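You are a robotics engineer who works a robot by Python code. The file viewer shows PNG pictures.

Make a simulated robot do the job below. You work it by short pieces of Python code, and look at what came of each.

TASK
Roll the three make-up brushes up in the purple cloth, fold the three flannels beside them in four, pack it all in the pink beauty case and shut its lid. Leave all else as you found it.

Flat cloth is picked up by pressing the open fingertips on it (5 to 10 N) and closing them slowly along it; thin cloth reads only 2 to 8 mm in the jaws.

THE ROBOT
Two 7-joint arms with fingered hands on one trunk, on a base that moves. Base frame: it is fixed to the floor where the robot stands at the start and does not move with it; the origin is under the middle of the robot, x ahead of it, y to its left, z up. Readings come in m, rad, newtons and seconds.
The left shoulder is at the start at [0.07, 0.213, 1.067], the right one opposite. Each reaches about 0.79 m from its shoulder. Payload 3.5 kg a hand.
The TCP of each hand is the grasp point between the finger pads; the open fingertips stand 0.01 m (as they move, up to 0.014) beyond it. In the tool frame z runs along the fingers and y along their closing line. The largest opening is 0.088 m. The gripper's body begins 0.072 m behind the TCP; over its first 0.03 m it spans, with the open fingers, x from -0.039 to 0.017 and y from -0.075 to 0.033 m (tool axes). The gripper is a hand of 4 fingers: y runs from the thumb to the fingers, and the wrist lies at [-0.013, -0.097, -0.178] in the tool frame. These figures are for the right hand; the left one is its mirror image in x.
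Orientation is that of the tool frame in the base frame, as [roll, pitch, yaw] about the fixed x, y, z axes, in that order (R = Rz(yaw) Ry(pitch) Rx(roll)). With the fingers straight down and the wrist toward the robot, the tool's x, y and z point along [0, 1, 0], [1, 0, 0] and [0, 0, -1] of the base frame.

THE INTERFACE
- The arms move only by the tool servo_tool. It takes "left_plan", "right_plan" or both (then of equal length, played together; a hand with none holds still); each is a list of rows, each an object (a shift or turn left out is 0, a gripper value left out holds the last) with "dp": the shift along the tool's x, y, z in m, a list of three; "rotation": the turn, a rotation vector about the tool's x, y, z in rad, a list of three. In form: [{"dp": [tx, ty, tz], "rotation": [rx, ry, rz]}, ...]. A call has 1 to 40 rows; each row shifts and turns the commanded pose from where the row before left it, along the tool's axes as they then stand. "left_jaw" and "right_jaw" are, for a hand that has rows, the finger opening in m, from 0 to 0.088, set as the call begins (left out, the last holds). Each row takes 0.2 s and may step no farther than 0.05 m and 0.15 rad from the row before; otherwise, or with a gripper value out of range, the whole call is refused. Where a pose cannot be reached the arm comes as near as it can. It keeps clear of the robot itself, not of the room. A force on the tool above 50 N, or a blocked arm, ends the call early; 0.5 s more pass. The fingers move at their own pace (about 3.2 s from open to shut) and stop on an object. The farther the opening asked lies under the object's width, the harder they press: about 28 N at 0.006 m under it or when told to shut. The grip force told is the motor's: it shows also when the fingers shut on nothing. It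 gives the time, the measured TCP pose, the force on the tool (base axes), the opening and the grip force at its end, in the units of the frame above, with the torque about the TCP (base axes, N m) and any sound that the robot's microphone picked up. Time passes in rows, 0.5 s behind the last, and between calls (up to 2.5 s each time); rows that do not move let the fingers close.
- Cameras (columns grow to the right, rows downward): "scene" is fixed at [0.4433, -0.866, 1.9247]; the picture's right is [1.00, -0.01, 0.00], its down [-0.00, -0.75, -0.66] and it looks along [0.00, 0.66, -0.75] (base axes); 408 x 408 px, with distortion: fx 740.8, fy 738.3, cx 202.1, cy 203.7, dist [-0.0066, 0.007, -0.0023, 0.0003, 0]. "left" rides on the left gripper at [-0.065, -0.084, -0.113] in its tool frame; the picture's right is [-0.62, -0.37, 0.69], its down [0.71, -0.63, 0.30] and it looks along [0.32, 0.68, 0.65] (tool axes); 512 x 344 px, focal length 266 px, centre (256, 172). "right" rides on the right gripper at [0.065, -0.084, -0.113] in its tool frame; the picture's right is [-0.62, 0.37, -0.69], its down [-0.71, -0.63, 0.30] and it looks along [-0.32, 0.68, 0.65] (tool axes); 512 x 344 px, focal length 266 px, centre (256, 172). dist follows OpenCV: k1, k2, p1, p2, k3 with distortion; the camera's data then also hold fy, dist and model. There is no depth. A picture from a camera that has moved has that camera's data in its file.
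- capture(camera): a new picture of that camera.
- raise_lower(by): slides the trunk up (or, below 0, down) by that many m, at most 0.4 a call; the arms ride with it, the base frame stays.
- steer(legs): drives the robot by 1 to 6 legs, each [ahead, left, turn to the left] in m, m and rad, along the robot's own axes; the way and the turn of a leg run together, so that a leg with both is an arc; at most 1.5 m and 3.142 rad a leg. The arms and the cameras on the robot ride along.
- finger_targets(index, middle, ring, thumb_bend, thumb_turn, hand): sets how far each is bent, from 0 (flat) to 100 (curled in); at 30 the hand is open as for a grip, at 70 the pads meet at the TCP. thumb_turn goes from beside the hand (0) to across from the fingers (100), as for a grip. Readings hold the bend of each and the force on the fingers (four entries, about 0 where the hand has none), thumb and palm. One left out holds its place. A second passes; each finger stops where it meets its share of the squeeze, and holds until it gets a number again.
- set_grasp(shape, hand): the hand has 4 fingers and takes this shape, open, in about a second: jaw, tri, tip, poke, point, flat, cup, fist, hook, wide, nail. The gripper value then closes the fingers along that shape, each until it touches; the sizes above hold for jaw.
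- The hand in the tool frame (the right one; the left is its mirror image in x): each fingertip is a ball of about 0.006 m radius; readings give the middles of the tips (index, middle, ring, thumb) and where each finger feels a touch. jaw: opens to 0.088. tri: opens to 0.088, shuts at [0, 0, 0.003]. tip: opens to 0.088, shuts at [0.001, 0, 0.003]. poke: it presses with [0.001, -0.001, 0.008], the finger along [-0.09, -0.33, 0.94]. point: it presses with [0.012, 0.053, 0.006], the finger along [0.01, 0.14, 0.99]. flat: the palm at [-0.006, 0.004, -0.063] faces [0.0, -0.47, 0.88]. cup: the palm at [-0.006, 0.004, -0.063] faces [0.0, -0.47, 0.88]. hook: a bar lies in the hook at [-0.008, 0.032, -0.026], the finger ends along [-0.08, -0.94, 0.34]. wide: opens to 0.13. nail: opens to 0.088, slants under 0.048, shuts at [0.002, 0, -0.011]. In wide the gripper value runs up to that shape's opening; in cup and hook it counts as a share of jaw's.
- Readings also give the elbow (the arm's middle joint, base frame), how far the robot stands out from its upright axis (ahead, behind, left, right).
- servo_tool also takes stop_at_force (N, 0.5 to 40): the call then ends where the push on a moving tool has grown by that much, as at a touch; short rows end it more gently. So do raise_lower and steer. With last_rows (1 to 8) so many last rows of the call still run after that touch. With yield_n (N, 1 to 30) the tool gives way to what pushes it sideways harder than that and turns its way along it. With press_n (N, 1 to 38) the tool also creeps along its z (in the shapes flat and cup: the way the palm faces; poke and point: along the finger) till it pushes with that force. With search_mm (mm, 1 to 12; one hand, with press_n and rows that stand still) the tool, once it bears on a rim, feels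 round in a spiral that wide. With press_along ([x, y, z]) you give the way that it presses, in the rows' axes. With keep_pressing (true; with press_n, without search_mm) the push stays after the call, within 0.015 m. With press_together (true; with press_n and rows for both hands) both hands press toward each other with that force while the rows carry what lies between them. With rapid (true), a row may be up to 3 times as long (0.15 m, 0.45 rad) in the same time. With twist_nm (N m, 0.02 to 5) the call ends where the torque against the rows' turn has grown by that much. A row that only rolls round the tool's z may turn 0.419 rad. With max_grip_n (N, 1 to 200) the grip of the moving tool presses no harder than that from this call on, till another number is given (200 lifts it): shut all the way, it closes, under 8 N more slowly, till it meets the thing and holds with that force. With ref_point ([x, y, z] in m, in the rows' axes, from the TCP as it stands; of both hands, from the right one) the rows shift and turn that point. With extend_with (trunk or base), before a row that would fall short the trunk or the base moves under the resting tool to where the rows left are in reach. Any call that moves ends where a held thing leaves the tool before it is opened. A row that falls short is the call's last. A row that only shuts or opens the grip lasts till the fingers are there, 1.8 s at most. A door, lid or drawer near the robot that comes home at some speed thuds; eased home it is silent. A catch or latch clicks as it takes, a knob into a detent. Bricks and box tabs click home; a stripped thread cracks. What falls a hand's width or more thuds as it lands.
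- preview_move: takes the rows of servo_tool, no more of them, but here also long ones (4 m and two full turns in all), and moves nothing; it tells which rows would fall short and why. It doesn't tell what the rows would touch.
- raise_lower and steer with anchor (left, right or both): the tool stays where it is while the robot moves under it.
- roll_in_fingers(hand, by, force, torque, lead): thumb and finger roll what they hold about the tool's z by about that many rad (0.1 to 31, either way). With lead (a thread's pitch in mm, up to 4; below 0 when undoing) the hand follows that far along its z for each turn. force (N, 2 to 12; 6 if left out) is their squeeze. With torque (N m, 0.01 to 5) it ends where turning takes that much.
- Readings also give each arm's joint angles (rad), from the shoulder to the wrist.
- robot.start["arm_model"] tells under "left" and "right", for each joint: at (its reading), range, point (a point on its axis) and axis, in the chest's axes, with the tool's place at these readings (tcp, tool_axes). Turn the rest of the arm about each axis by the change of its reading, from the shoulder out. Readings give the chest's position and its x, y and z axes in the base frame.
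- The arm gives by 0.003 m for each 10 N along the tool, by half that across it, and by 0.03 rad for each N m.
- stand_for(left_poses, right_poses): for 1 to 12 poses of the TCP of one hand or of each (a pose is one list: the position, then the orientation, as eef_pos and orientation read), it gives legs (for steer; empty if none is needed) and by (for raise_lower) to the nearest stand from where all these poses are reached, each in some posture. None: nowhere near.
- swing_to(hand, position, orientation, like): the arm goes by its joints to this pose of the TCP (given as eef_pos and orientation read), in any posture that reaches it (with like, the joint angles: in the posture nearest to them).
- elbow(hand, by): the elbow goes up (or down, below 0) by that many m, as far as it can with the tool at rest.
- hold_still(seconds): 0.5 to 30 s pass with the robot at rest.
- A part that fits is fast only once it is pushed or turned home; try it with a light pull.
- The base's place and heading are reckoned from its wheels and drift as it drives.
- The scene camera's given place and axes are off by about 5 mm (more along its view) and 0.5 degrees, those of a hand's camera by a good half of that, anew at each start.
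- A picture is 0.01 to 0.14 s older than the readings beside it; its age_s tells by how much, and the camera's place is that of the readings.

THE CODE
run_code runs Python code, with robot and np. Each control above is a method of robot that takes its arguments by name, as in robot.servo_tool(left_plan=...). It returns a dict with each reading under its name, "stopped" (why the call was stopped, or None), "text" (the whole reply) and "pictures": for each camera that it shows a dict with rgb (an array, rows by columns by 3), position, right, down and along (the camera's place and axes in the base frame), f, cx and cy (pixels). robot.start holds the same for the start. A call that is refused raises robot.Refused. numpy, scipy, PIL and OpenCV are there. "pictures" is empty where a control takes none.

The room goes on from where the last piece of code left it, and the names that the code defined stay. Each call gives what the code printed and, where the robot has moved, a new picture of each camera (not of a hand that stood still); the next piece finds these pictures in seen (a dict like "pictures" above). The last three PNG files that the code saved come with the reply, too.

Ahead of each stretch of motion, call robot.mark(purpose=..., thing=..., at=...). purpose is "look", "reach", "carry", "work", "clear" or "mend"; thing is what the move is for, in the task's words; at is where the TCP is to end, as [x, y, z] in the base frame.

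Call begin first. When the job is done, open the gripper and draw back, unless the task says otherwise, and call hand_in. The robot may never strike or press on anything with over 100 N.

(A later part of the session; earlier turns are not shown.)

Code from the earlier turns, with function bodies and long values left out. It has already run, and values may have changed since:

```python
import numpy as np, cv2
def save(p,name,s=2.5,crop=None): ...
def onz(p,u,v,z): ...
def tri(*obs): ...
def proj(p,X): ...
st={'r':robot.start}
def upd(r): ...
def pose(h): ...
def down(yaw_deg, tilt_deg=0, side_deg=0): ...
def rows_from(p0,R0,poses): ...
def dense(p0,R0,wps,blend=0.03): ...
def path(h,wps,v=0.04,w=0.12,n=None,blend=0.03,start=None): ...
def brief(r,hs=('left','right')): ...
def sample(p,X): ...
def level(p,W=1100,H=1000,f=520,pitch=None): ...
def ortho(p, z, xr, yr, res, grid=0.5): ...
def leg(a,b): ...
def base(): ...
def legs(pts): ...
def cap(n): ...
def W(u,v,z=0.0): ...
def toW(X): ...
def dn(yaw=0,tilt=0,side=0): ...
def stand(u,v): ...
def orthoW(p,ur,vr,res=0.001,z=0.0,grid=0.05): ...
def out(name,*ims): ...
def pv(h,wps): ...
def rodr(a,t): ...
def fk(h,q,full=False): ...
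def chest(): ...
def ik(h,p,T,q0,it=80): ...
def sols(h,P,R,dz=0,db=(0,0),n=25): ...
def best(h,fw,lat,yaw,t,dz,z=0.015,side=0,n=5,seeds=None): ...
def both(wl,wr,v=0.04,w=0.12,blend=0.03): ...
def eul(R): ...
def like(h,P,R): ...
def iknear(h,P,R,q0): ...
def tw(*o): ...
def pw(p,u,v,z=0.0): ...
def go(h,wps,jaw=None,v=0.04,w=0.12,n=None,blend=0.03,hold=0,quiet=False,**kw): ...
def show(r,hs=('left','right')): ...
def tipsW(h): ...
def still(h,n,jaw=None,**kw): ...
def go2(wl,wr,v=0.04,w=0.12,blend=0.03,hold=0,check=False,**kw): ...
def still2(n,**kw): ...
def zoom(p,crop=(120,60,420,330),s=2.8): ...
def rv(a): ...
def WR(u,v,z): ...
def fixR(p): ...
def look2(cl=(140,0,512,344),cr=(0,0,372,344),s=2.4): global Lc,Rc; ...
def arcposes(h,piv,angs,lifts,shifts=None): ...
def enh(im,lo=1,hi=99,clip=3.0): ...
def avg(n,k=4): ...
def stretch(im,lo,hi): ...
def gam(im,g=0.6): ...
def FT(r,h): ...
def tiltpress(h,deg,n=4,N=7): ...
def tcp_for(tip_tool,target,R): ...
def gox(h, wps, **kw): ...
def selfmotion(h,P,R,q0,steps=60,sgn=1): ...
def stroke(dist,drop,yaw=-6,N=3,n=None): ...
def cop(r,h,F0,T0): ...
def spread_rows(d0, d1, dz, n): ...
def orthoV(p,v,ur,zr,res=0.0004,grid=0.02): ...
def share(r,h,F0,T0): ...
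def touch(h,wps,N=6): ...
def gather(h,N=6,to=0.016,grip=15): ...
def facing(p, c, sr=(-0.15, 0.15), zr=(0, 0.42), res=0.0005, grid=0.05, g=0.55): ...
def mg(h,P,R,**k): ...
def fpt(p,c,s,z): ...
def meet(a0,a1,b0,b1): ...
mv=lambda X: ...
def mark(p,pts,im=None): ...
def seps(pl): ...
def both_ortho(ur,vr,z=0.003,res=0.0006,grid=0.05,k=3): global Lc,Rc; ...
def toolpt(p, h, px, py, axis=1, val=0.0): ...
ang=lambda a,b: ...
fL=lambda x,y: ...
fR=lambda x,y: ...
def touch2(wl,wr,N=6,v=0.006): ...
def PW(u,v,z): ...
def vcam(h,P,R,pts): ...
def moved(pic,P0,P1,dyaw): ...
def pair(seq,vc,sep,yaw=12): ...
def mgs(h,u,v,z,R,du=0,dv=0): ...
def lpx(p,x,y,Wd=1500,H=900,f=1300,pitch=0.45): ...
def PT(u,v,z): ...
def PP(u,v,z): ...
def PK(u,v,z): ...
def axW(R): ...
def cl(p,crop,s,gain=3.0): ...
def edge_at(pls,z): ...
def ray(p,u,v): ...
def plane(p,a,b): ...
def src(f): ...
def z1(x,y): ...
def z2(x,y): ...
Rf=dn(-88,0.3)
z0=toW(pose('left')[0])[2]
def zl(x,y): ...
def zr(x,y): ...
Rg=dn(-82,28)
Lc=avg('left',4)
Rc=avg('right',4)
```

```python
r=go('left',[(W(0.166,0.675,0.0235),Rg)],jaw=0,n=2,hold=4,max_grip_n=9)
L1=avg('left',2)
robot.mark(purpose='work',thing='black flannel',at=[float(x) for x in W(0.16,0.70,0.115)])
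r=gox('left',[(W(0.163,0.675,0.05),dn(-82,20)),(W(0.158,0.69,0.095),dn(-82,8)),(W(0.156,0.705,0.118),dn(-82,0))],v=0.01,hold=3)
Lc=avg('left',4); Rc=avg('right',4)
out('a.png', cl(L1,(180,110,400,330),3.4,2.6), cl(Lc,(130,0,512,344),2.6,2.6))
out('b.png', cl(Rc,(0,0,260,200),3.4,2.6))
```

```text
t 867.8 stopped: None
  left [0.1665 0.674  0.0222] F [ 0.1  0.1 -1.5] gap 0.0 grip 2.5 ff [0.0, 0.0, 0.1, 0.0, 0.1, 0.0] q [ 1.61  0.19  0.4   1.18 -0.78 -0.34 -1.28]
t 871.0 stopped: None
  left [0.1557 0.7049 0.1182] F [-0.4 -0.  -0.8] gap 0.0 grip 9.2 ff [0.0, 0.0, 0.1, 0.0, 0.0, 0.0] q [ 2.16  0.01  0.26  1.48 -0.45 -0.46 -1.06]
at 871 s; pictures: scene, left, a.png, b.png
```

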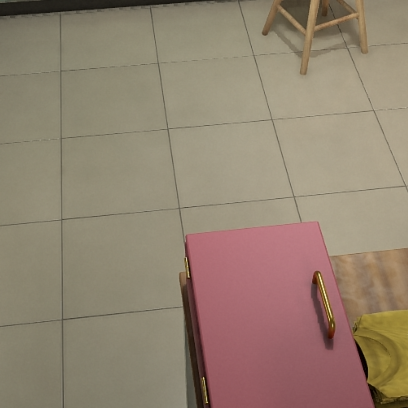

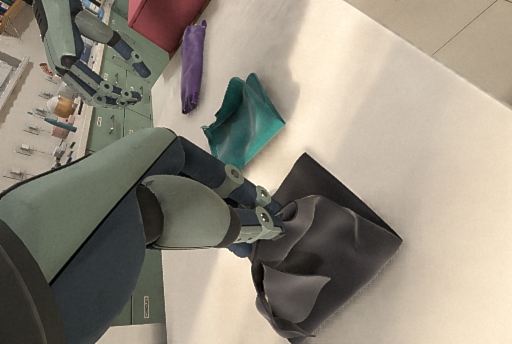

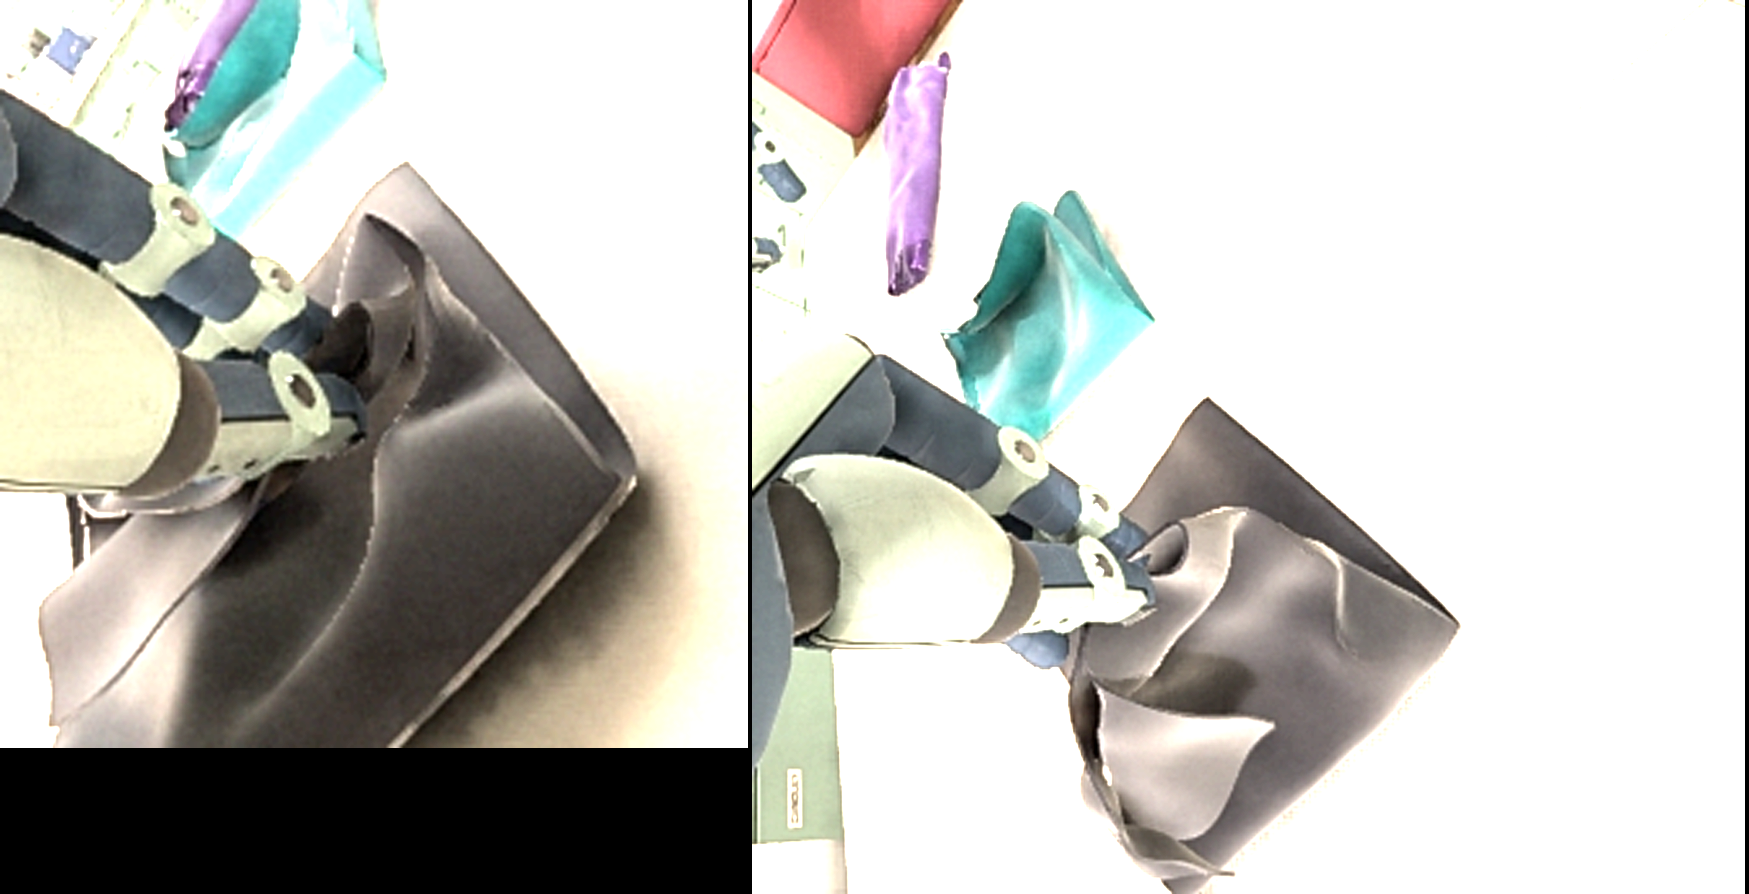

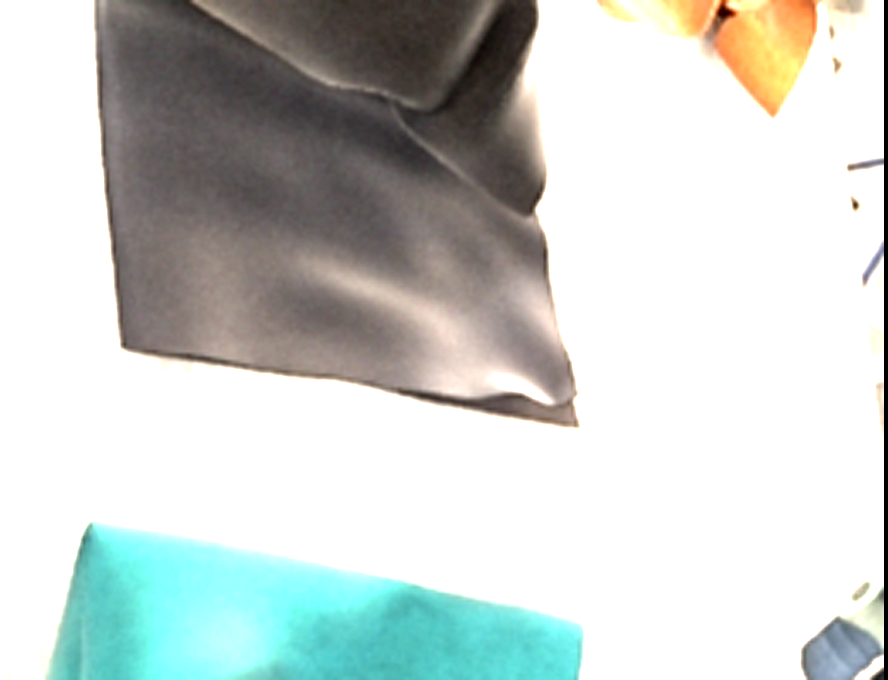

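```python
print(mg('left',W(0.168,0.612,0.022),dn(-82,-10))[0])
r=gox('left',[(W(0.16,0.665,0.103),dn(-82,-4)),(W(0.165,0.633,0.07),dn(-82,-8)),(W(0.168,0.618,0.04),dn(-82,-10))],v=0.016,hold=2)
Lc=avg('left',4); Rc=avg('right',4)
out('a.png', cl(Lc,(130,0,512,344),2.6,2.6), cl(Rc,(0,0,260,200),3.4,2.6))
out('b.png', gam(orthoW(Lc,(0.11,0.30),(0.57,0.77),0.0003,0.004,0.02),0.45), gam(orthoW(Rc,(0.11,0.30),(0.57,0.77),0.0003,0.004,0.02),0.45))
```

```text
0.26
t 873.7 stopped: None
  left [0.168  0.6182 0.0396] F [-0.6  0.1 -0.8] gap 0.0 grip 8.9 ff [0.0, 0.1, 0.0, 0.1, 0.1, 0.0] q [ 1.87 -0.3   0.3   1.05 -0.26 -0.57 -0.91]
at 874 s; pictures: scene, left, a.png, b.png
```

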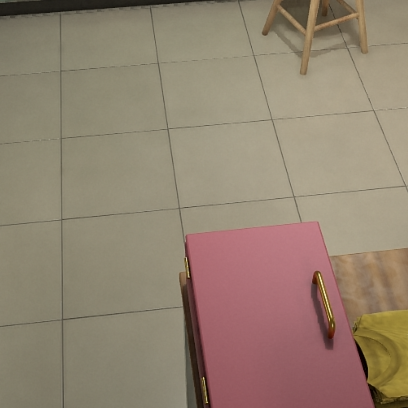

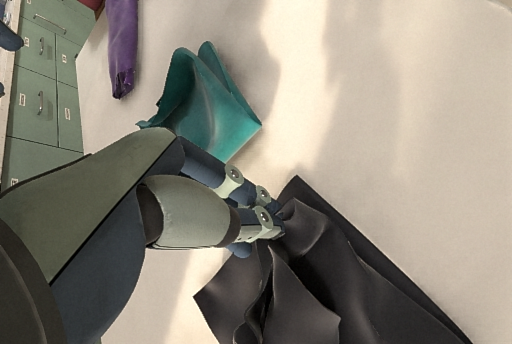

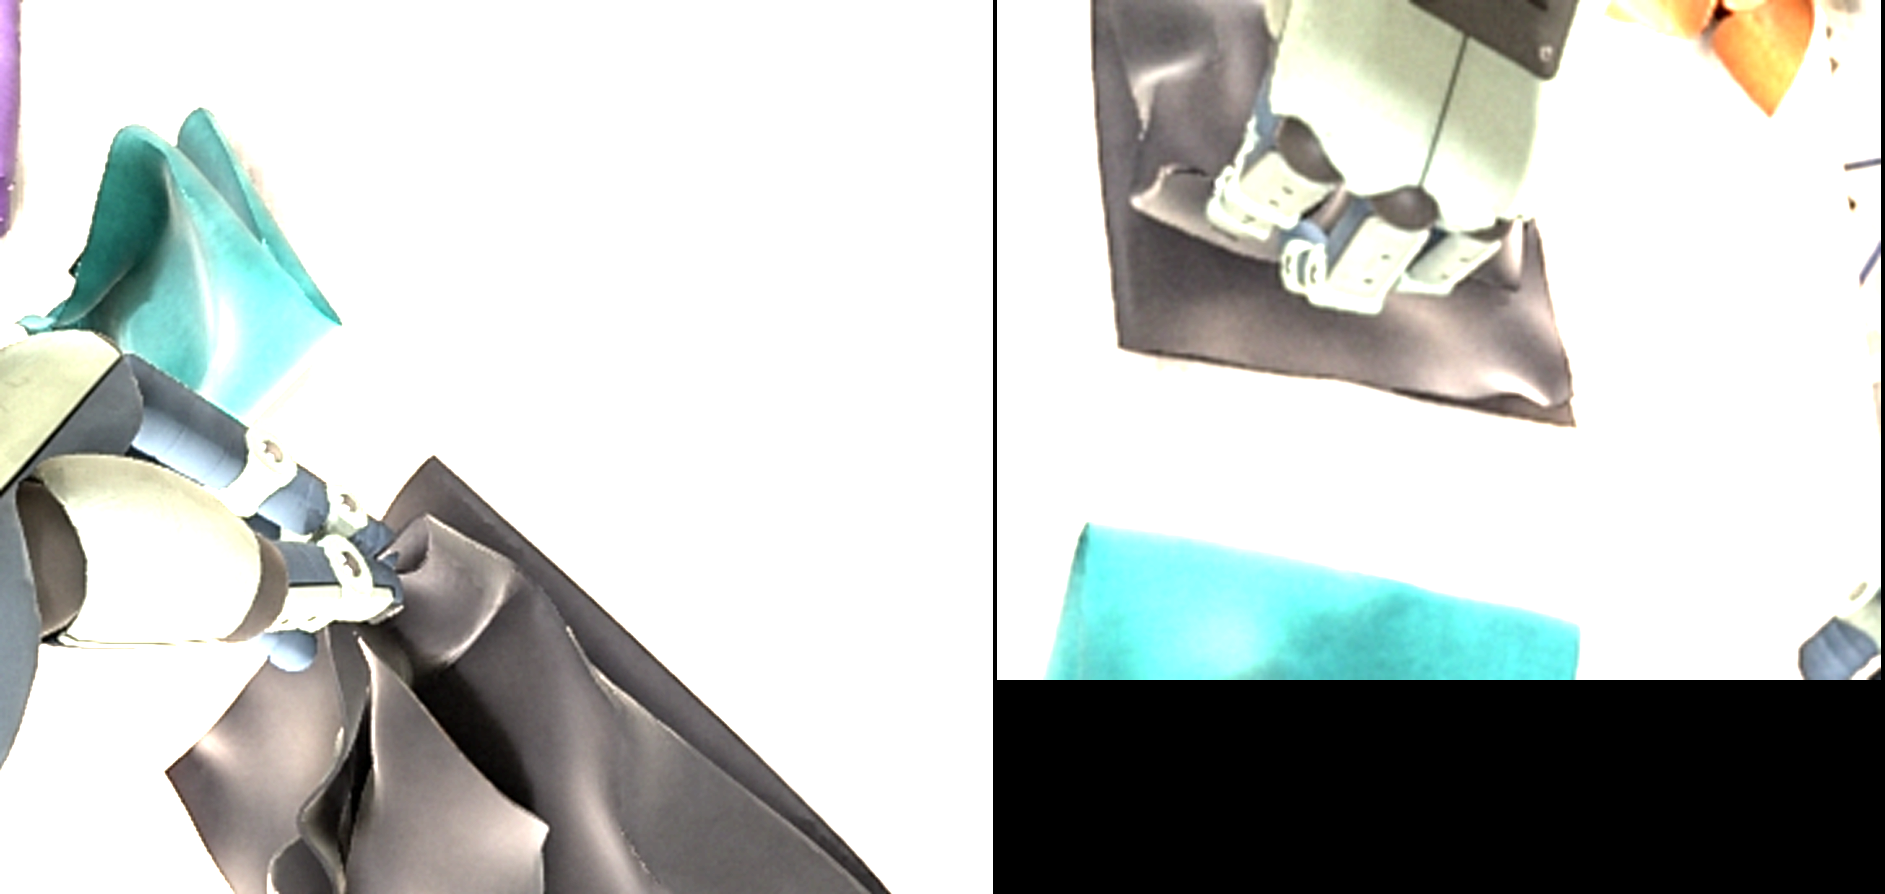

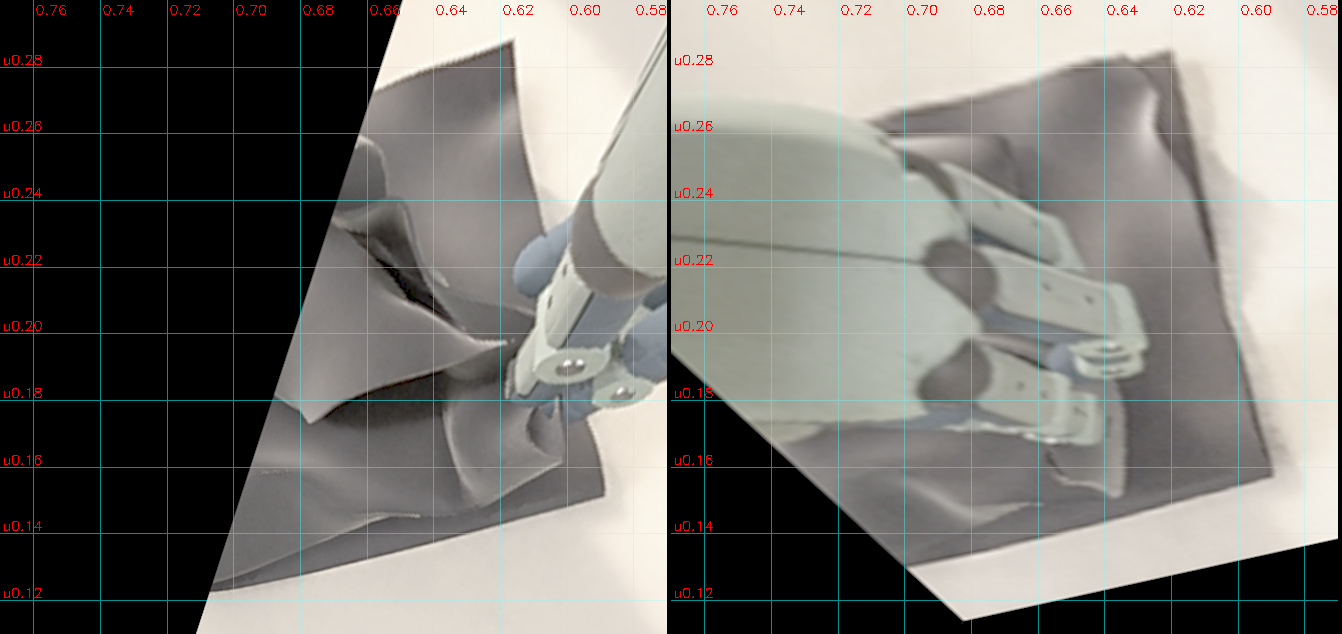

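```python
r=gox('left',[(W(0.17,0.61,0.02),dn(-82,-8))],v=0.008)
robot.mark(purpose='clear',thing='black flannel',at=[float(x) for x in W(0.18,0.70,0.09)])
r=go('left',[(W(0.171,0.603,0.021),dn(-82,-6))],jaw=0.022,v=0.002,hold=2)
r=go('left',[(W(0.171,0.603,0.06),dn(-82,0)),(W(0.175,0.66,0.095),dn(-80,8)),(W(0.18,0.71,0.085),dn(-78,15))],v=0.02,hold=2)
Lc=avg('left',5); Rc=avg('right',5)
out('a.png', cl(Lc,(200,40,460,300),3.6,2.6), cl(Rc,(0,0,200,150),5,2.6))
out('b.png', gam(orthoW(Lc,(0.11,0.30),(0.57,0.77),0.0003,0.004,0.02),0.45), gam(orthoW(Rc,(0.11,0.30),(0.57,0.77),0.0003,0.004,0.02),0.45))
```

```text
t 875.1 stopped: None
  left [0.1699 0.6102 0.0205] F [-0.5 -0.  -0.9] gap 0.0 grip 9.3 ff [0.1, 0.0, 0.1, 0.1, 0.0, 0.0] q [ 1.81 -0.3   0.29  1.   -0.27 -0.54 -0.93]
t 876.8 stopped: None
  left [0.171  0.6028 0.0204] F [-0.3  0.1 -0.9] gap 0.0224 grip 0.0 ff [0.1, 0.0, 0.1, 0.0, 0.1, 0.1] q [ 1.79 -0.29  0.3   0.99 -0.29 -0.52 -0.93]
t 879.3 stopped: None
  left [0.18   0.7099 0.0858] F [-0.1 -0.2 -1.2] gap 0.0221 grip 0.1 ff [0.1, 0.1, 0.0, 0.0, 0.0, 0.0] q [ 1.95  0.17  0.3   1.39 -0.59 -0.35 -1.15]
at 879 s; pictures: scene, left, a.png, b.png
```

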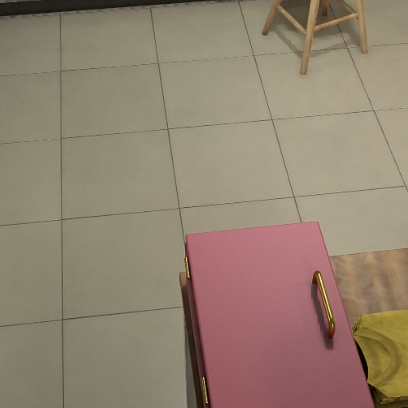

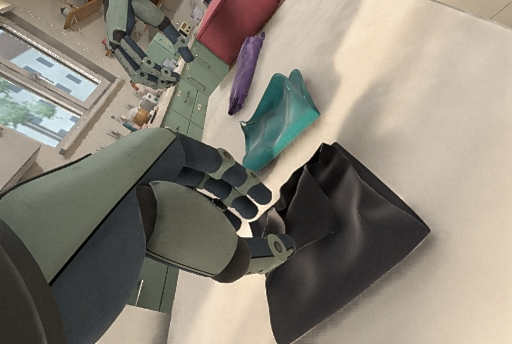

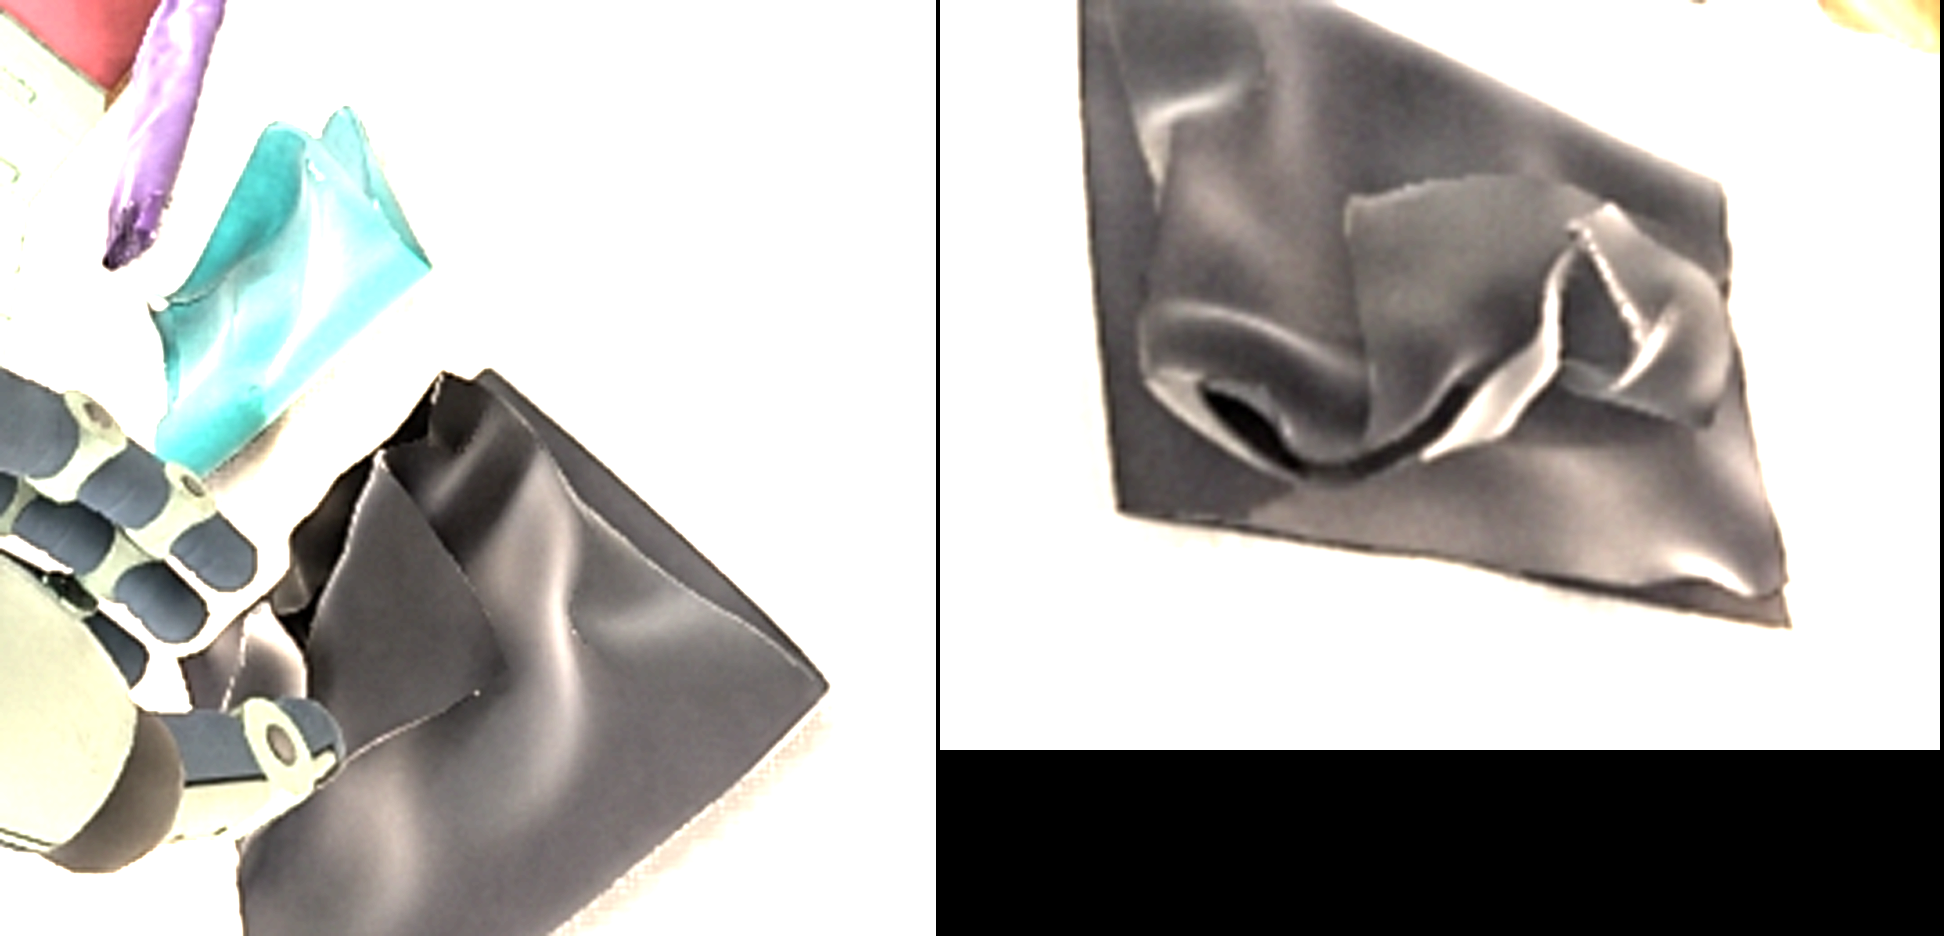

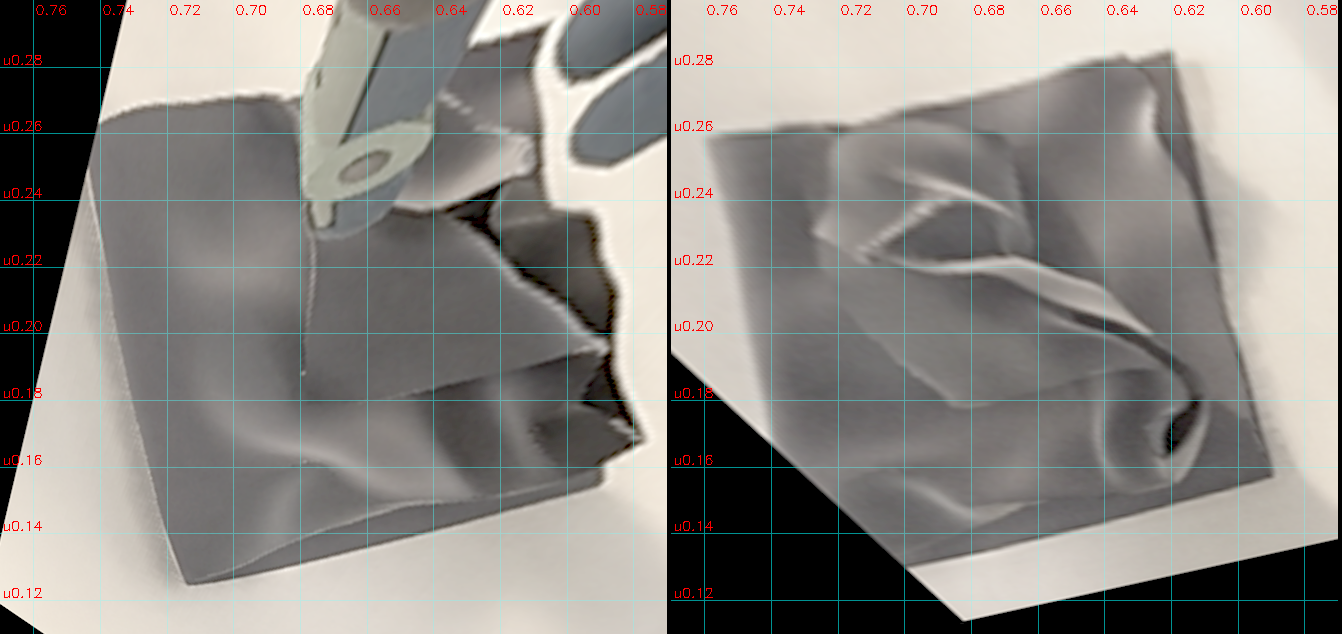

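```python
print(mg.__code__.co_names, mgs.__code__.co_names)
for du in (0,-0.05,-0.09):
  print('base shift',du)
  for v_ in (0.70,0.78,0.86):
    row=[mgs('left',0.03,v_,0.012,dn(0,0),du=du)]
    for y_,t_ in [(0,60),(0,45),(-20,55),(-35,55)]:
        row.append(mgs('left',-0.008,v_+0.044,0.006,dn(y_,t_),du=du))
    print(v_,[x if np.isscalar(x) else x[0] for x in row])
```

```text
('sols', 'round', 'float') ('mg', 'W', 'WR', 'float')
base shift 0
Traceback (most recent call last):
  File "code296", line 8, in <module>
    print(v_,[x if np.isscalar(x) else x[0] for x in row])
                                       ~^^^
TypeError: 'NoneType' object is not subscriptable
at 879 s; pictures: none, as the robot has not moved
```

```python
def m0(x): return None if x is None else (x if np.isscalar(x) else x[0])
print(mgs('left',0.25,0.8,0.012,dn(0,0),du=0),mgs('left',0.25,0.8,0.012,dn(0,0),du=-0.05),mgs('left',0.30,0.8,0.012,dn(0,0),du=0))
for du in (0,-0.05,-0.09):
  print('base shift',du)
  for v_ in (0.70,0.78,0.86):
    row=[mgs('left',0.03,v_,0.012,dn(0,0),du=du)]
    for y_,t_ in [(0,60),(0,45),(-20,55),(-35,55),(-50,55)]:
        row.append(mgs('left',-0.008,v_+0.044,0.006,dn(y_,t_),du=du))
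    print(v_,[m0(x) for x in row])
```

```text
(0.68, 1.28) (0.59, 0.91) (0.58, 0.91)
base shift 0
0.7 [0.22, None, None, 0.09, 0.32, 0.48]
0.78 [0.34, 0.05, None, 0.2, 0.04, 0.57]
0.86 [0.31, 0.02, 0.11, 0.35, 0.38, 0.11]
base shift -0.05
0.7 [0.16, None, None, 0.15, 0.18, 0.52]
0.78 [0.48, 0.03, None, 0.35, 0.17, 0.04]
0.86 [0.49, 0.02, 0.03, 0.24, 0.26, 0.3]
base shift -0.09
0.7 [0.42, 0.02, 0.05, 0.28, 0.4, 0.47]
0.78 [0.59, 0.05, 0.1, 0.31, 0.34, 0.64]
0.86 [0.62, 0.31, 0.25, 0.08, 0.69, 0.55]
at 879 s; pictures: none, as the robot has not moved
```

```python
for du in (0,-0.09):
  for v_ in (0.76,0.83):
    for t_ in (45,60):
        print(du,v_,t_,[m0(mgs('left',-0.008,v_,0.006,dn(0,t_,s_),du=du)) for s_ in (-15,-25,-35,-45)])
print(axW(dn(0,60,-30)))
print(st['r']['text'][-420:])
```

```text
0 0.76 45 [0.05, 0.32, 0.34, 0.23]
0 0.76 60 [0.07, 0.36, 0.02, 0.45]
0 0.83 45 [0.23, 0.36, 0.53, 0.24]
0 0.83 60 [0.03, 0.44, 0.44, 0.27]
-0.09 0.76 45 [0.11, 0.44, 0.33, 0.47]
-0.09 0.76 60 [0.22, 0.02, 0.58, 0.59]
-0.09 0.83 45 [0.15, 0.21, 0.15, 0.66]
-0.09 0.83 60 [0.29, 0.22, 0.2, 0.16]
[[ 0.43  0.87 -0.25]
 [ 0.5  -0.    0.87]
 [ 0.75 -0.5  -0.43]]
es: [1.527, 0.759, 1.785, 1.07, 1.119, -0.318, -2.154]
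right_elbow: [0.9268, -0.6991, 1.1868]
left joints allow a turn about the tool's z of: [1.222, -2.793]
trunk travel left (down, up): [-0.754, 0.086]
robot x, y, heading: [1.2752, -1.0564, -3.015]
stands out: [0.67, 0.26, 0.32, 0.46]
chest position: [1.2719, -1.054, 1.1908]
chest axes: [[-0.9925, -0.1222, -0.0041], [0.1222, -0.9925, 0.001], [-0.0042, 0.0004, 1.0]]
at 879 s; pictures: none, as the robot has not moved
```

```python
robot.mark(purpose='mend',thing='black flannel',at=[float(x) for x in W(0.03,0.775,0.012)])
Rf=dn(-86,-3)
r=go('left',[(W(0.166,0.66,0.045),Rf),(W(0.166,0.66,0.025),Rf)],jaw=0.01,v=0.018,quiet=True)
r=go('left',[(W(0.166,0.66,0.004),Rf)],v=0.004,stop_at_force=2.0)
z0=toW(pose('left')[0])[2]
r=go('left',[(W(0.11,0.72,z0),dn(-48,-3)),(W(0.055,0.765,z0),dn(-10,-3))],v=0.012,w=0.1,press_n=3,hold=1)
print(tipsW('left'))
Lc=avg('left',4)
out('a.png', cl(Lc,(100,0,512,344),2.4,2.2), gam(orthoW(Lc,(-0.06,0.18),(0.68,0.92),0.0003,0.004,0.02),0.45))
```

```text
t 883.0 stopped: stopped in row 7 (left hand): the force on the tool changed by as much as was asked; the commanded pose now lies on the row's line, as far along as the tool got
  left [0.1653 0.6599 0.0114] F [ 0.1 -0.1  0.3] gap 0.0105 grip 0.0 ff [0.0, 0.0, 0.0, 0.0, 0.0, 0.1] q [ 1.82 -0.15  0.26  1.15 -0.39 -0.47 -1.09]
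t 886.5 stopped: None
  left [0.0555 0.7651 0.0102] F [ 0.4 -1.   1.4] gap 0.0116 grip 0.1 ff [0.0, 0.1, 0.0, 0.0, 0.1, 0.1] q [ 2.12 -0.14  0.44  2.13  0.43  0.58  0.22]
[[0.0659 0.7585 0.0068]
 [0.0675 0.7717 0.0066]
 [0.0698 0.7864 0.0089]
 [0.0445 0.7664 0.0082]]
at 887 s; pictures: scene, left, a.png
```

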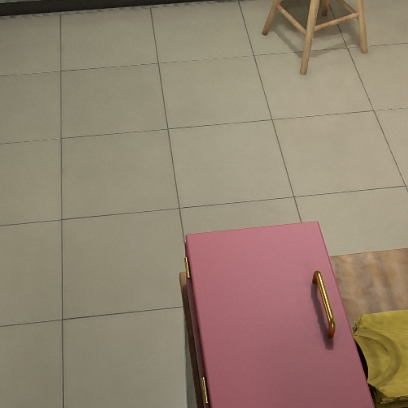

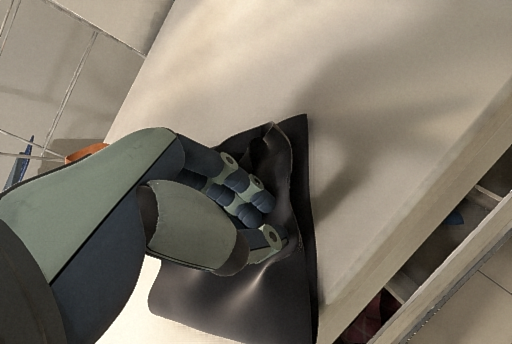

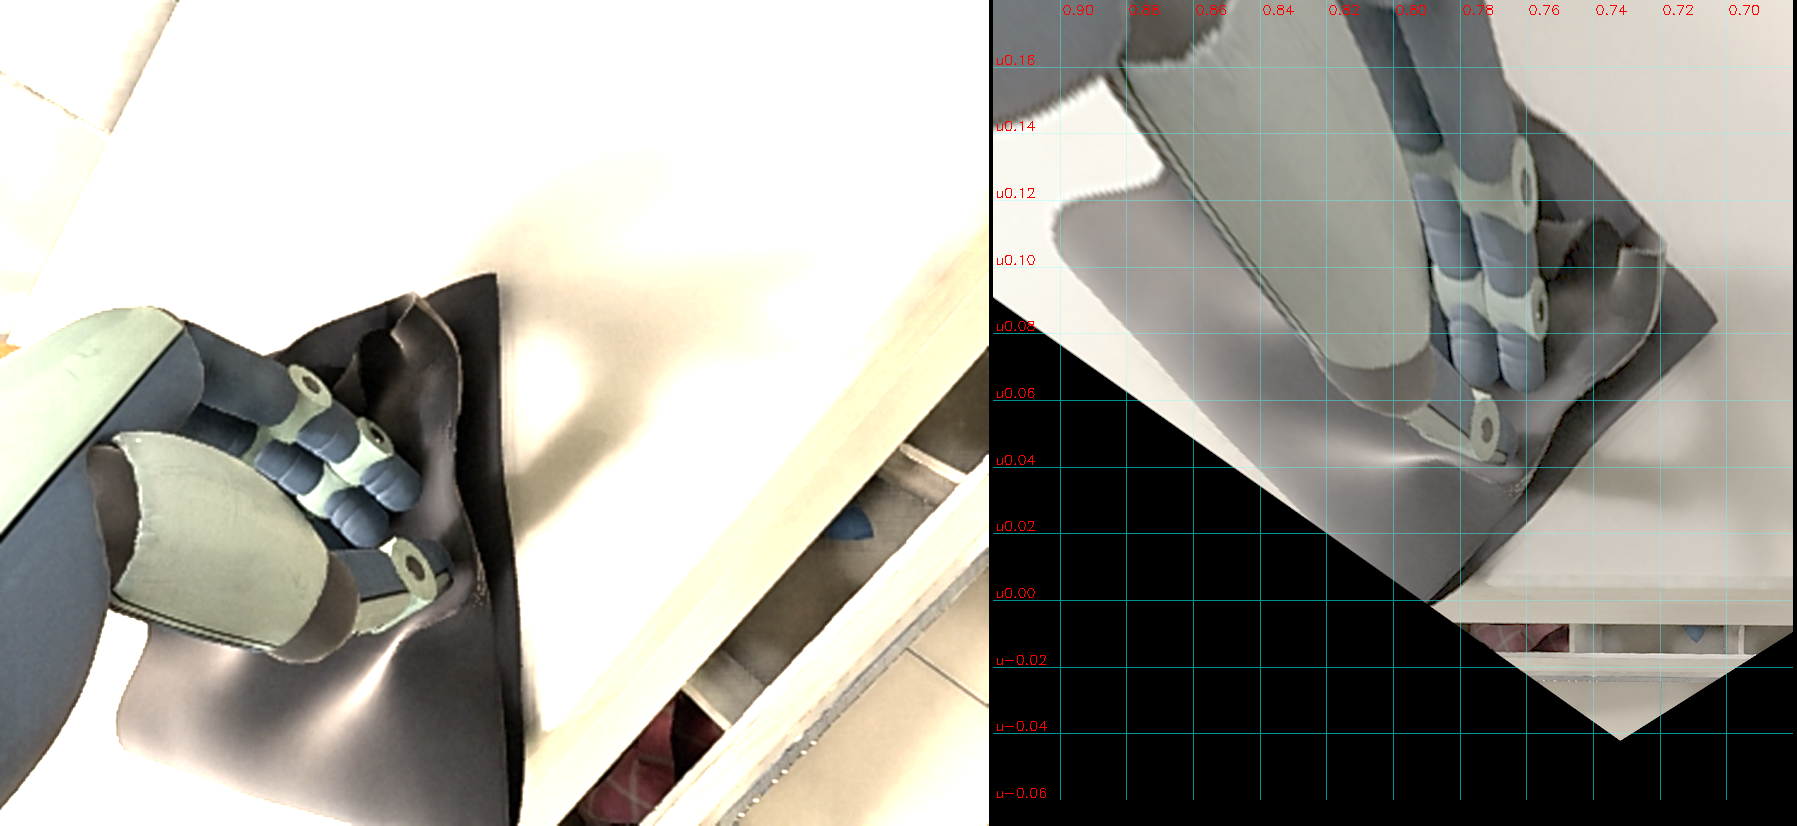

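```python
r=go('left',[(W(0.06,0.763,0.035),dn(-22,0)),(W(0.068,0.76,0.03),dn(-50,0.3))],jaw=0.042,v=0.012,w=0.12,hold=1)
Lc=avg('left',3)
im1=gam(orthoW(Lc,(-0.06,0.18),(0.68,0.92),0.0003,0.004,0.02),0.45)
r=touch('left',[(W(0.068,0.76,0.004),dn(-50,0.3))],4)
z0=toW(pose('left')[0])[2]
r=go('left',[(W(0.058,0.757,z0),dn(-25,0.3)),(W(0.043,0.755,z0),dn(-3,0.3))],v=0.008,w=0.08,press_n=4,hold=1)
print(tipsW('left'))
Lc=avg('left',4)
out('a.png', im1, gam(orthoW(Lc,(-0.06,0.18),(0.68,0.92),0.0003,0.004,0.02),0.45))
```

```text
t 889.2 stopped: None
  left [0.0683 0.7596 0.0288] F [-0.  -0.2 -0.9] gap 0.0408 grip 0.0 ff [0.1, 0.0, 0.0, 0.0, 0.1, 0.0] q [ 2.13  0.11  0.25  2.05 -0.24  0.32 -0.91]
left finger share 1.04 [0.6 0.8 4.9] z [0.0082 0.0078 0.0102 0.0081]
left finger share 0.50 [-0.1  0.6  4.8] z [0.0087 0.0084 0.0108 0.0076]
t 896.1 stopped: None
  left [0.0446 0.7552 0.01  ] F [ 1.2 -0.7  3.4] gap 0.0424 grip 0.0 ff [0.0, 0.1, 0.1, 0.1, 0.0, 0.0] q [ 2.07 -0.22  0.56  2.15  0.71  0.64  0.56]
[[0.0714 0.7491 0.0075]
 [0.0728 0.7623 0.0072]
 [0.0725 0.7767 0.0095]
 [0.0174 0.7561 0.008 ]]
at 896 s; pictures: scene, left, a.png
```

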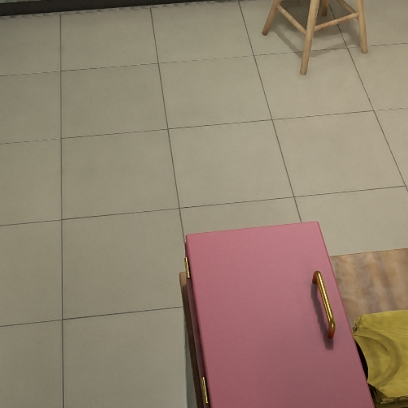

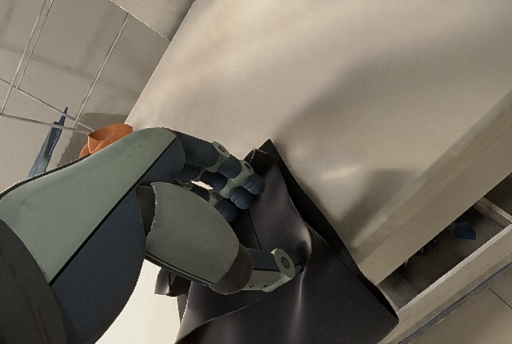

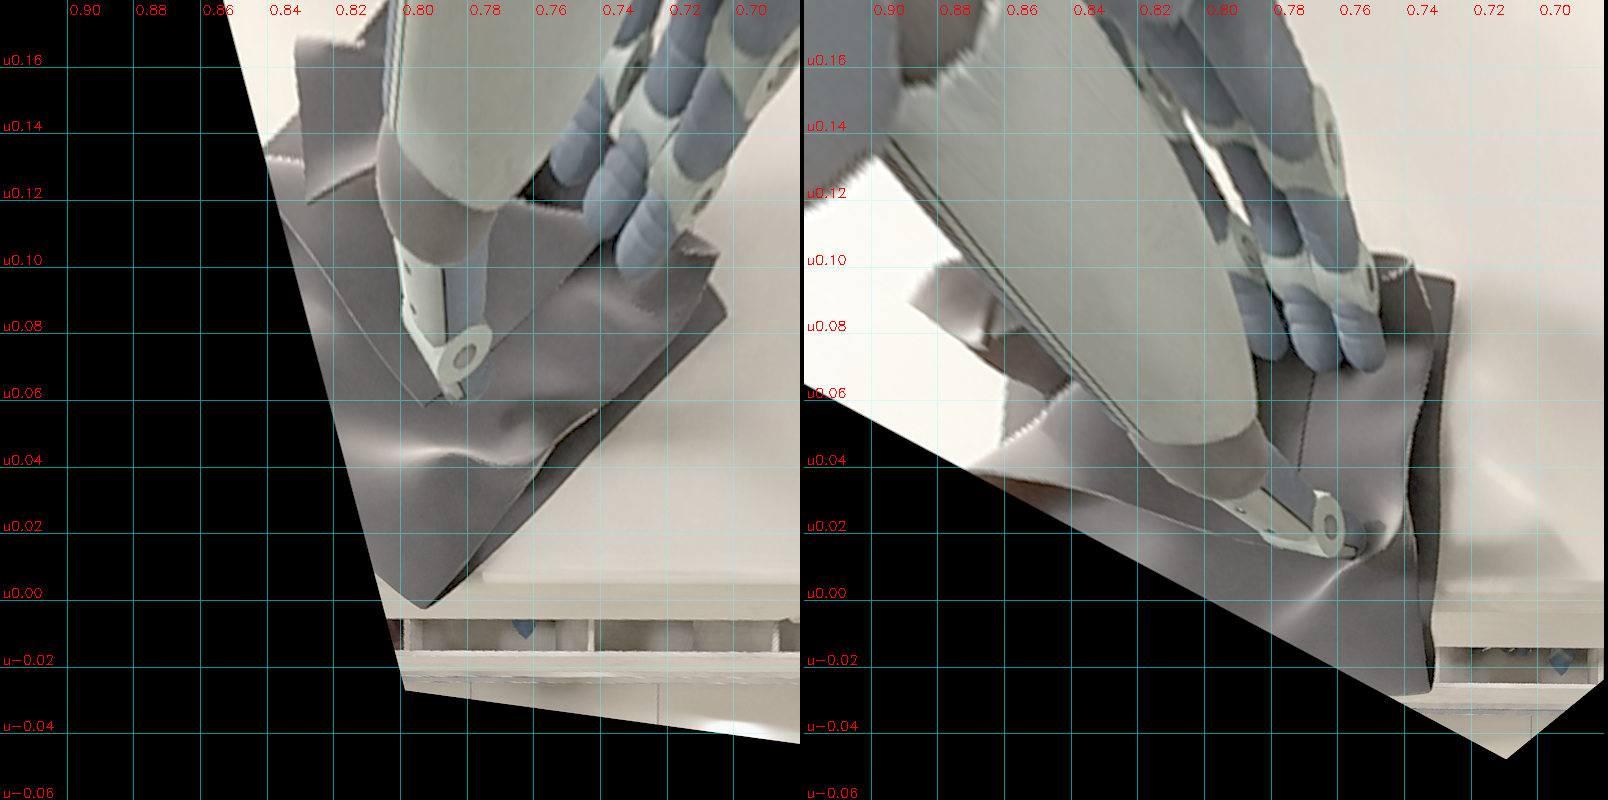

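```python
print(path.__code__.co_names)
def prev(h,wps,**k):
    pl=path(h,wps,**k)
    pl=pl[0] if isinstance(pl,tuple) else pl
    r=robot.preview_move(**{h+'_plan':pl})
    print(len(pl),r['text'][:500])
Rg=dn(0,55,-30)
wp=[(W(0.036,0.76,0.04),dn(-3,5,-3)),(W(-0.01,0.785,0.055),dn(0,35,-20)),(W(-0.042,0.80,0.02),Rg),(W(-0.035,0.80,0.008),Rg),(W(-0.008,0.795,0.007),Rg)]
prev('left',wp,v=0.02)
for p,R in wp: print(mg('left',p,R))
```

```text
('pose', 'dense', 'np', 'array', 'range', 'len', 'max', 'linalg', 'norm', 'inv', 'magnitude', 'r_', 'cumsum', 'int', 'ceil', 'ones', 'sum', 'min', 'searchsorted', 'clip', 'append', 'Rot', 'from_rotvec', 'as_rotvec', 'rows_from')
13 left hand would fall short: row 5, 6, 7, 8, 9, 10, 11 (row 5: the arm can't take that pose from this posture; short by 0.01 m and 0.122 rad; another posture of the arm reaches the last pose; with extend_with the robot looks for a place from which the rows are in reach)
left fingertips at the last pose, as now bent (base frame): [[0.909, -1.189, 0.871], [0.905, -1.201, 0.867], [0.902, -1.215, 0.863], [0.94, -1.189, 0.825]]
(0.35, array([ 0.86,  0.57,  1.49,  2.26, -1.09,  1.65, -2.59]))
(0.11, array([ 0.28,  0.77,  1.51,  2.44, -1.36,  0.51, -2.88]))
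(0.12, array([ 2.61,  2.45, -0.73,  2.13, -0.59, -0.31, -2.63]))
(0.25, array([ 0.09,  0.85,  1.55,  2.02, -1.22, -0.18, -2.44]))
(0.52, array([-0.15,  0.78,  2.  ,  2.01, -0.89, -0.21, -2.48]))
at 896 s; pictures: scene
```

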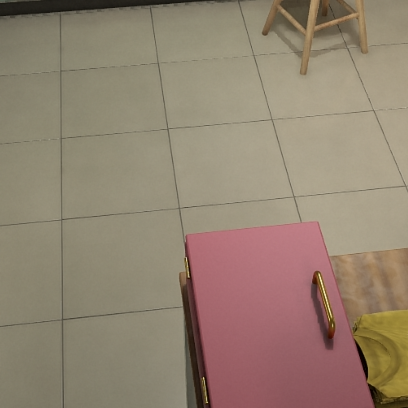

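```python
for sd,tl in [(-30,55),(-20,50),(-40,55)]:
    Rg=dn(0,tl,sd); d=0.095
    wp=[(W(0.038,0.76,0.045),dn(-3,5,-3)),(W(-0.042+d,0.80,0.025),Rg),(W(-0.035+d,0.80,0.008),Rg),(W(-0.008+d,0.795,0.007),Rg),(W(0.02+d,0.795,0.18),dn(0,30,sd))]
    print(sd,tl); prev('left',wp,v=0.02)
```

```text
-30 55
21 left hand would fall short: row 10, 16, 18, 19, 20, 21 (row 10: joint 6 at its end (1 is at the shoulder); short by 0.007 m and 0.105 rad; another posture of the arm reaches the last pose; with extend_with the robot looks for a place from which the rows are in reach)
left fingertips at the last pose, as now bent (base frame): [[0.778, -1.206, 1.034], [0.776, -1.218, 1.028], [0.775, -1.231, 1.023], [0.826, -1.204, 1.005]]
-20 50
20 left hand would fall short: row 5, 6, 7, 8, 9 (row 5: the arm would meet the robot's body; short by 0.004 m and 0.07 rad; another posture of the arm reaches the last pose; with extend_with the robot looks for a place from which the rows are in reach)
left fingertips at the last pose, as now bent (base frame): [[0.777, -1.206, 1.033], [0.777, -1.219, 1.029], [0.777, -1.233, 1.026], [0.825, -1.205, 1.005]]
-40 55
22 left hand would fall short: row 10, 11, 18, 19, 20, 21, 22 (row 10: joint 2, 6 at its end (1 is at the shoulder); short by 0.005 m and 0.105 rad; another posture of the arm reaches the last pose; with extend_with the robot looks for a place from which the rows are in reach)
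left fingertips at the last pose, as now bent (base frame): [[0.779, -1.206, 1.035], [0.776, -1.217, 1.027], [0.773, -1.229, 1.02], [0.826, -1.204, 1.005]]
at 896 s; pictures: scene
```

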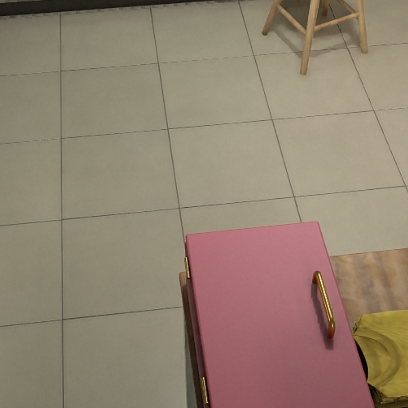

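```python
def prev(h,wps,quiet=False,**k):
    pl=path(h,wps,**k)
    pl=pl[0] if isinstance(pl,tuple) else pl
    r=robot.preview_move(**{h+'_plan':pl})
    t=r['text'].split('\n')[0]
    if not quiet: print(len(pl),t[:200])
    return t
for d,e,dz in [(0.095,0,0),(0.095,0.1,0),(0.095,0.1,-0.08),(0.095,0,-0.08),(0.05,0.12,-0.08),(0.0,0.15,-0.08)]:
  for sd,tl in [(-30,45),(-15,45),(-30,35)]:
    Rg=dn(0,tl,sd)
    wp=[(W(0.038,0.76,0.045),dn(-3,5,-3)),(W(-0.04+d,0.80+e,0.025+dz),Rg),(W(-0.035+d,0.80+e,0.008+dz),Rg),(W(-0.008+d,0.795+e,0.007+dz),Rg),(W(0.06+d,0.795+e,0.10+dz),dn(0,30,sd/2)),(W(0.14+d,0.795+e,0.18+dz),dn(0,20,0))]
    print(d,e,dz,sd,tl,end=' '); prev('left',wp,v=0.03)
```

```text
0.095 0 0 -30 45 18 left hand would fall short: row 13, 14, 15, 16, 17, 18 (row 13: the arm would meet the robot's body; short by 0.022 m and 0.07 rad; another posture of the arm reaches the last pose; with extend_with t
0.095 0 0 -15 45 18 left hand would fall short: row 5, 6, 7, 8 (row 5: joint 2, 5 at its end (1 is at the shoulder); short by 0.006 m and 0.087 rad; another posture of the arm reaches the last pose; with extend_with the 
0.095 0 0 -30 35 17 left hand would fall short: row 11, 12, 13, 14, 15, 16, 17 (row 11: joint 2 at its end (1 is at the shoulder); short by 0.013 m and 0.035 rad; another posture of the arm reaches the last pose; with ex
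0.095 0.1 0 -30 45 18 left hand would fall short: row 5 (row 5: the arm would meet the robot's body; short by 0.02 m and 0.122 rad; another posture of the arm reaches the last pose; with extend_with the robot looks for a p
0.095 0.1 0 -15 45 18 left hand would fall short: row 8, 13, 14, 15, 16, 17, 18 (row 8: joint 6 at its end (1 is at the shoulder); short by 0.005 m and 0.035 rad; another posture of the arm reaches the last pose; with exte
0.095 0.1 0 -30 35 17 left hand would fall short: row 4 (row 4: the arm can't take that pose from this posture; short by 0.009 m and 0.052 rad; another posture of the arm reaches the last pose; with extend_with the robot l
0.095 0.1 -0.08 -30 45 18 left hand would fall short: row 9, 13, 14, 15, 16, 17, 18 (row 9: joint 6 at its end (1 is at the shoulder); short by 0.009 m and 0.035 rad; another posture of the arm reaches the last pose; with exte
0.095 0.1 -0.08 -15 45 18 left hand would fall short: row 14 (row 14: the arm would meet the robot's body; short by 0.008 m and 0.017 rad; another posture of the arm reaches the last pose; with extend_with the robot looks for 
0.095 0.1 -0.08 -30 35 17 left hand would fall short: row 4 (row 4: the arm can't take that pose from this posture; short by 0.005 m and 0.017 rad; another posture of the arm reaches the last pose; with extend_with the robot l
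0.095 0 -0.08 -30 45 18 every row is in reach
0.095 0 -0.08 -15 45 18 left hand would fall short: row 5, 6, 7, 8 (row 5: joint 2, 5 at its end (1 is at the shoulder); short by 0.014 m and 0.087 rad; another posture of the arm reaches the last pose; with extend_with the 
0.095 0 -0.08 -30 35 17 every row is in reach
0.05 0.12 -0.08 -30 45 18 left hand would fall short: row 8, 9, 13, 14, 15, 16, 17, 18 (row 8: joint 2, 6 at its end (1 is at the shoulder); short by 0.028 m and 0.122 rad; another posture of the arm reaches the last pose; wit
0.05 0.12 -0.08 -15 45 18 left hand would fall short: row 4, 5, 6, 7, 8, 9, 10 (row 4: joint 2, 5 at its end (1 is at the shoulder); short by 0.007 m and 0.035 rad; another posture of the arm reaches the last pose; with extend
0.05 0.12 -0.08 -30 35 18 left hand would fall short: row 4 (row 4: the arm can't take that pose from this posture; short by 0.005 m and 0.017 rad; another posture of the arm reaches the last pose; with extend_with the robot l
0.0 0.15 -0.08 -30 45 19 left hand would fall short: row 7, 8, 9, 10, 14, 15, 16, 17, 18, 19 (row 7: joint 6 at its end (1 is at the shoulder); short by 0.014 m and 0.052 rad; another posture of the arm reaches the last pose;
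0.0 0.15 -0.08 -15 45 19 left hand would fall short: row 4, 5, 6, 7, 8, 9, 10 (row 4: the arm would meet the robot's body; short by 0.013 m and 0.035 rad; another posture of the arm reaches the last pose; with extend_with the
0.0 0.15 -0.08 -30 35 19 left hand would fall short: row 8, 9, 10, 15, 16, 17, 18, 19 (row 8: joint 6 at its end (1 is at the shoulder); short by 0.019 m and 0.052 rad; another posture of the arm reaches the last pose; with e
at 896 s; pictures: scene
```

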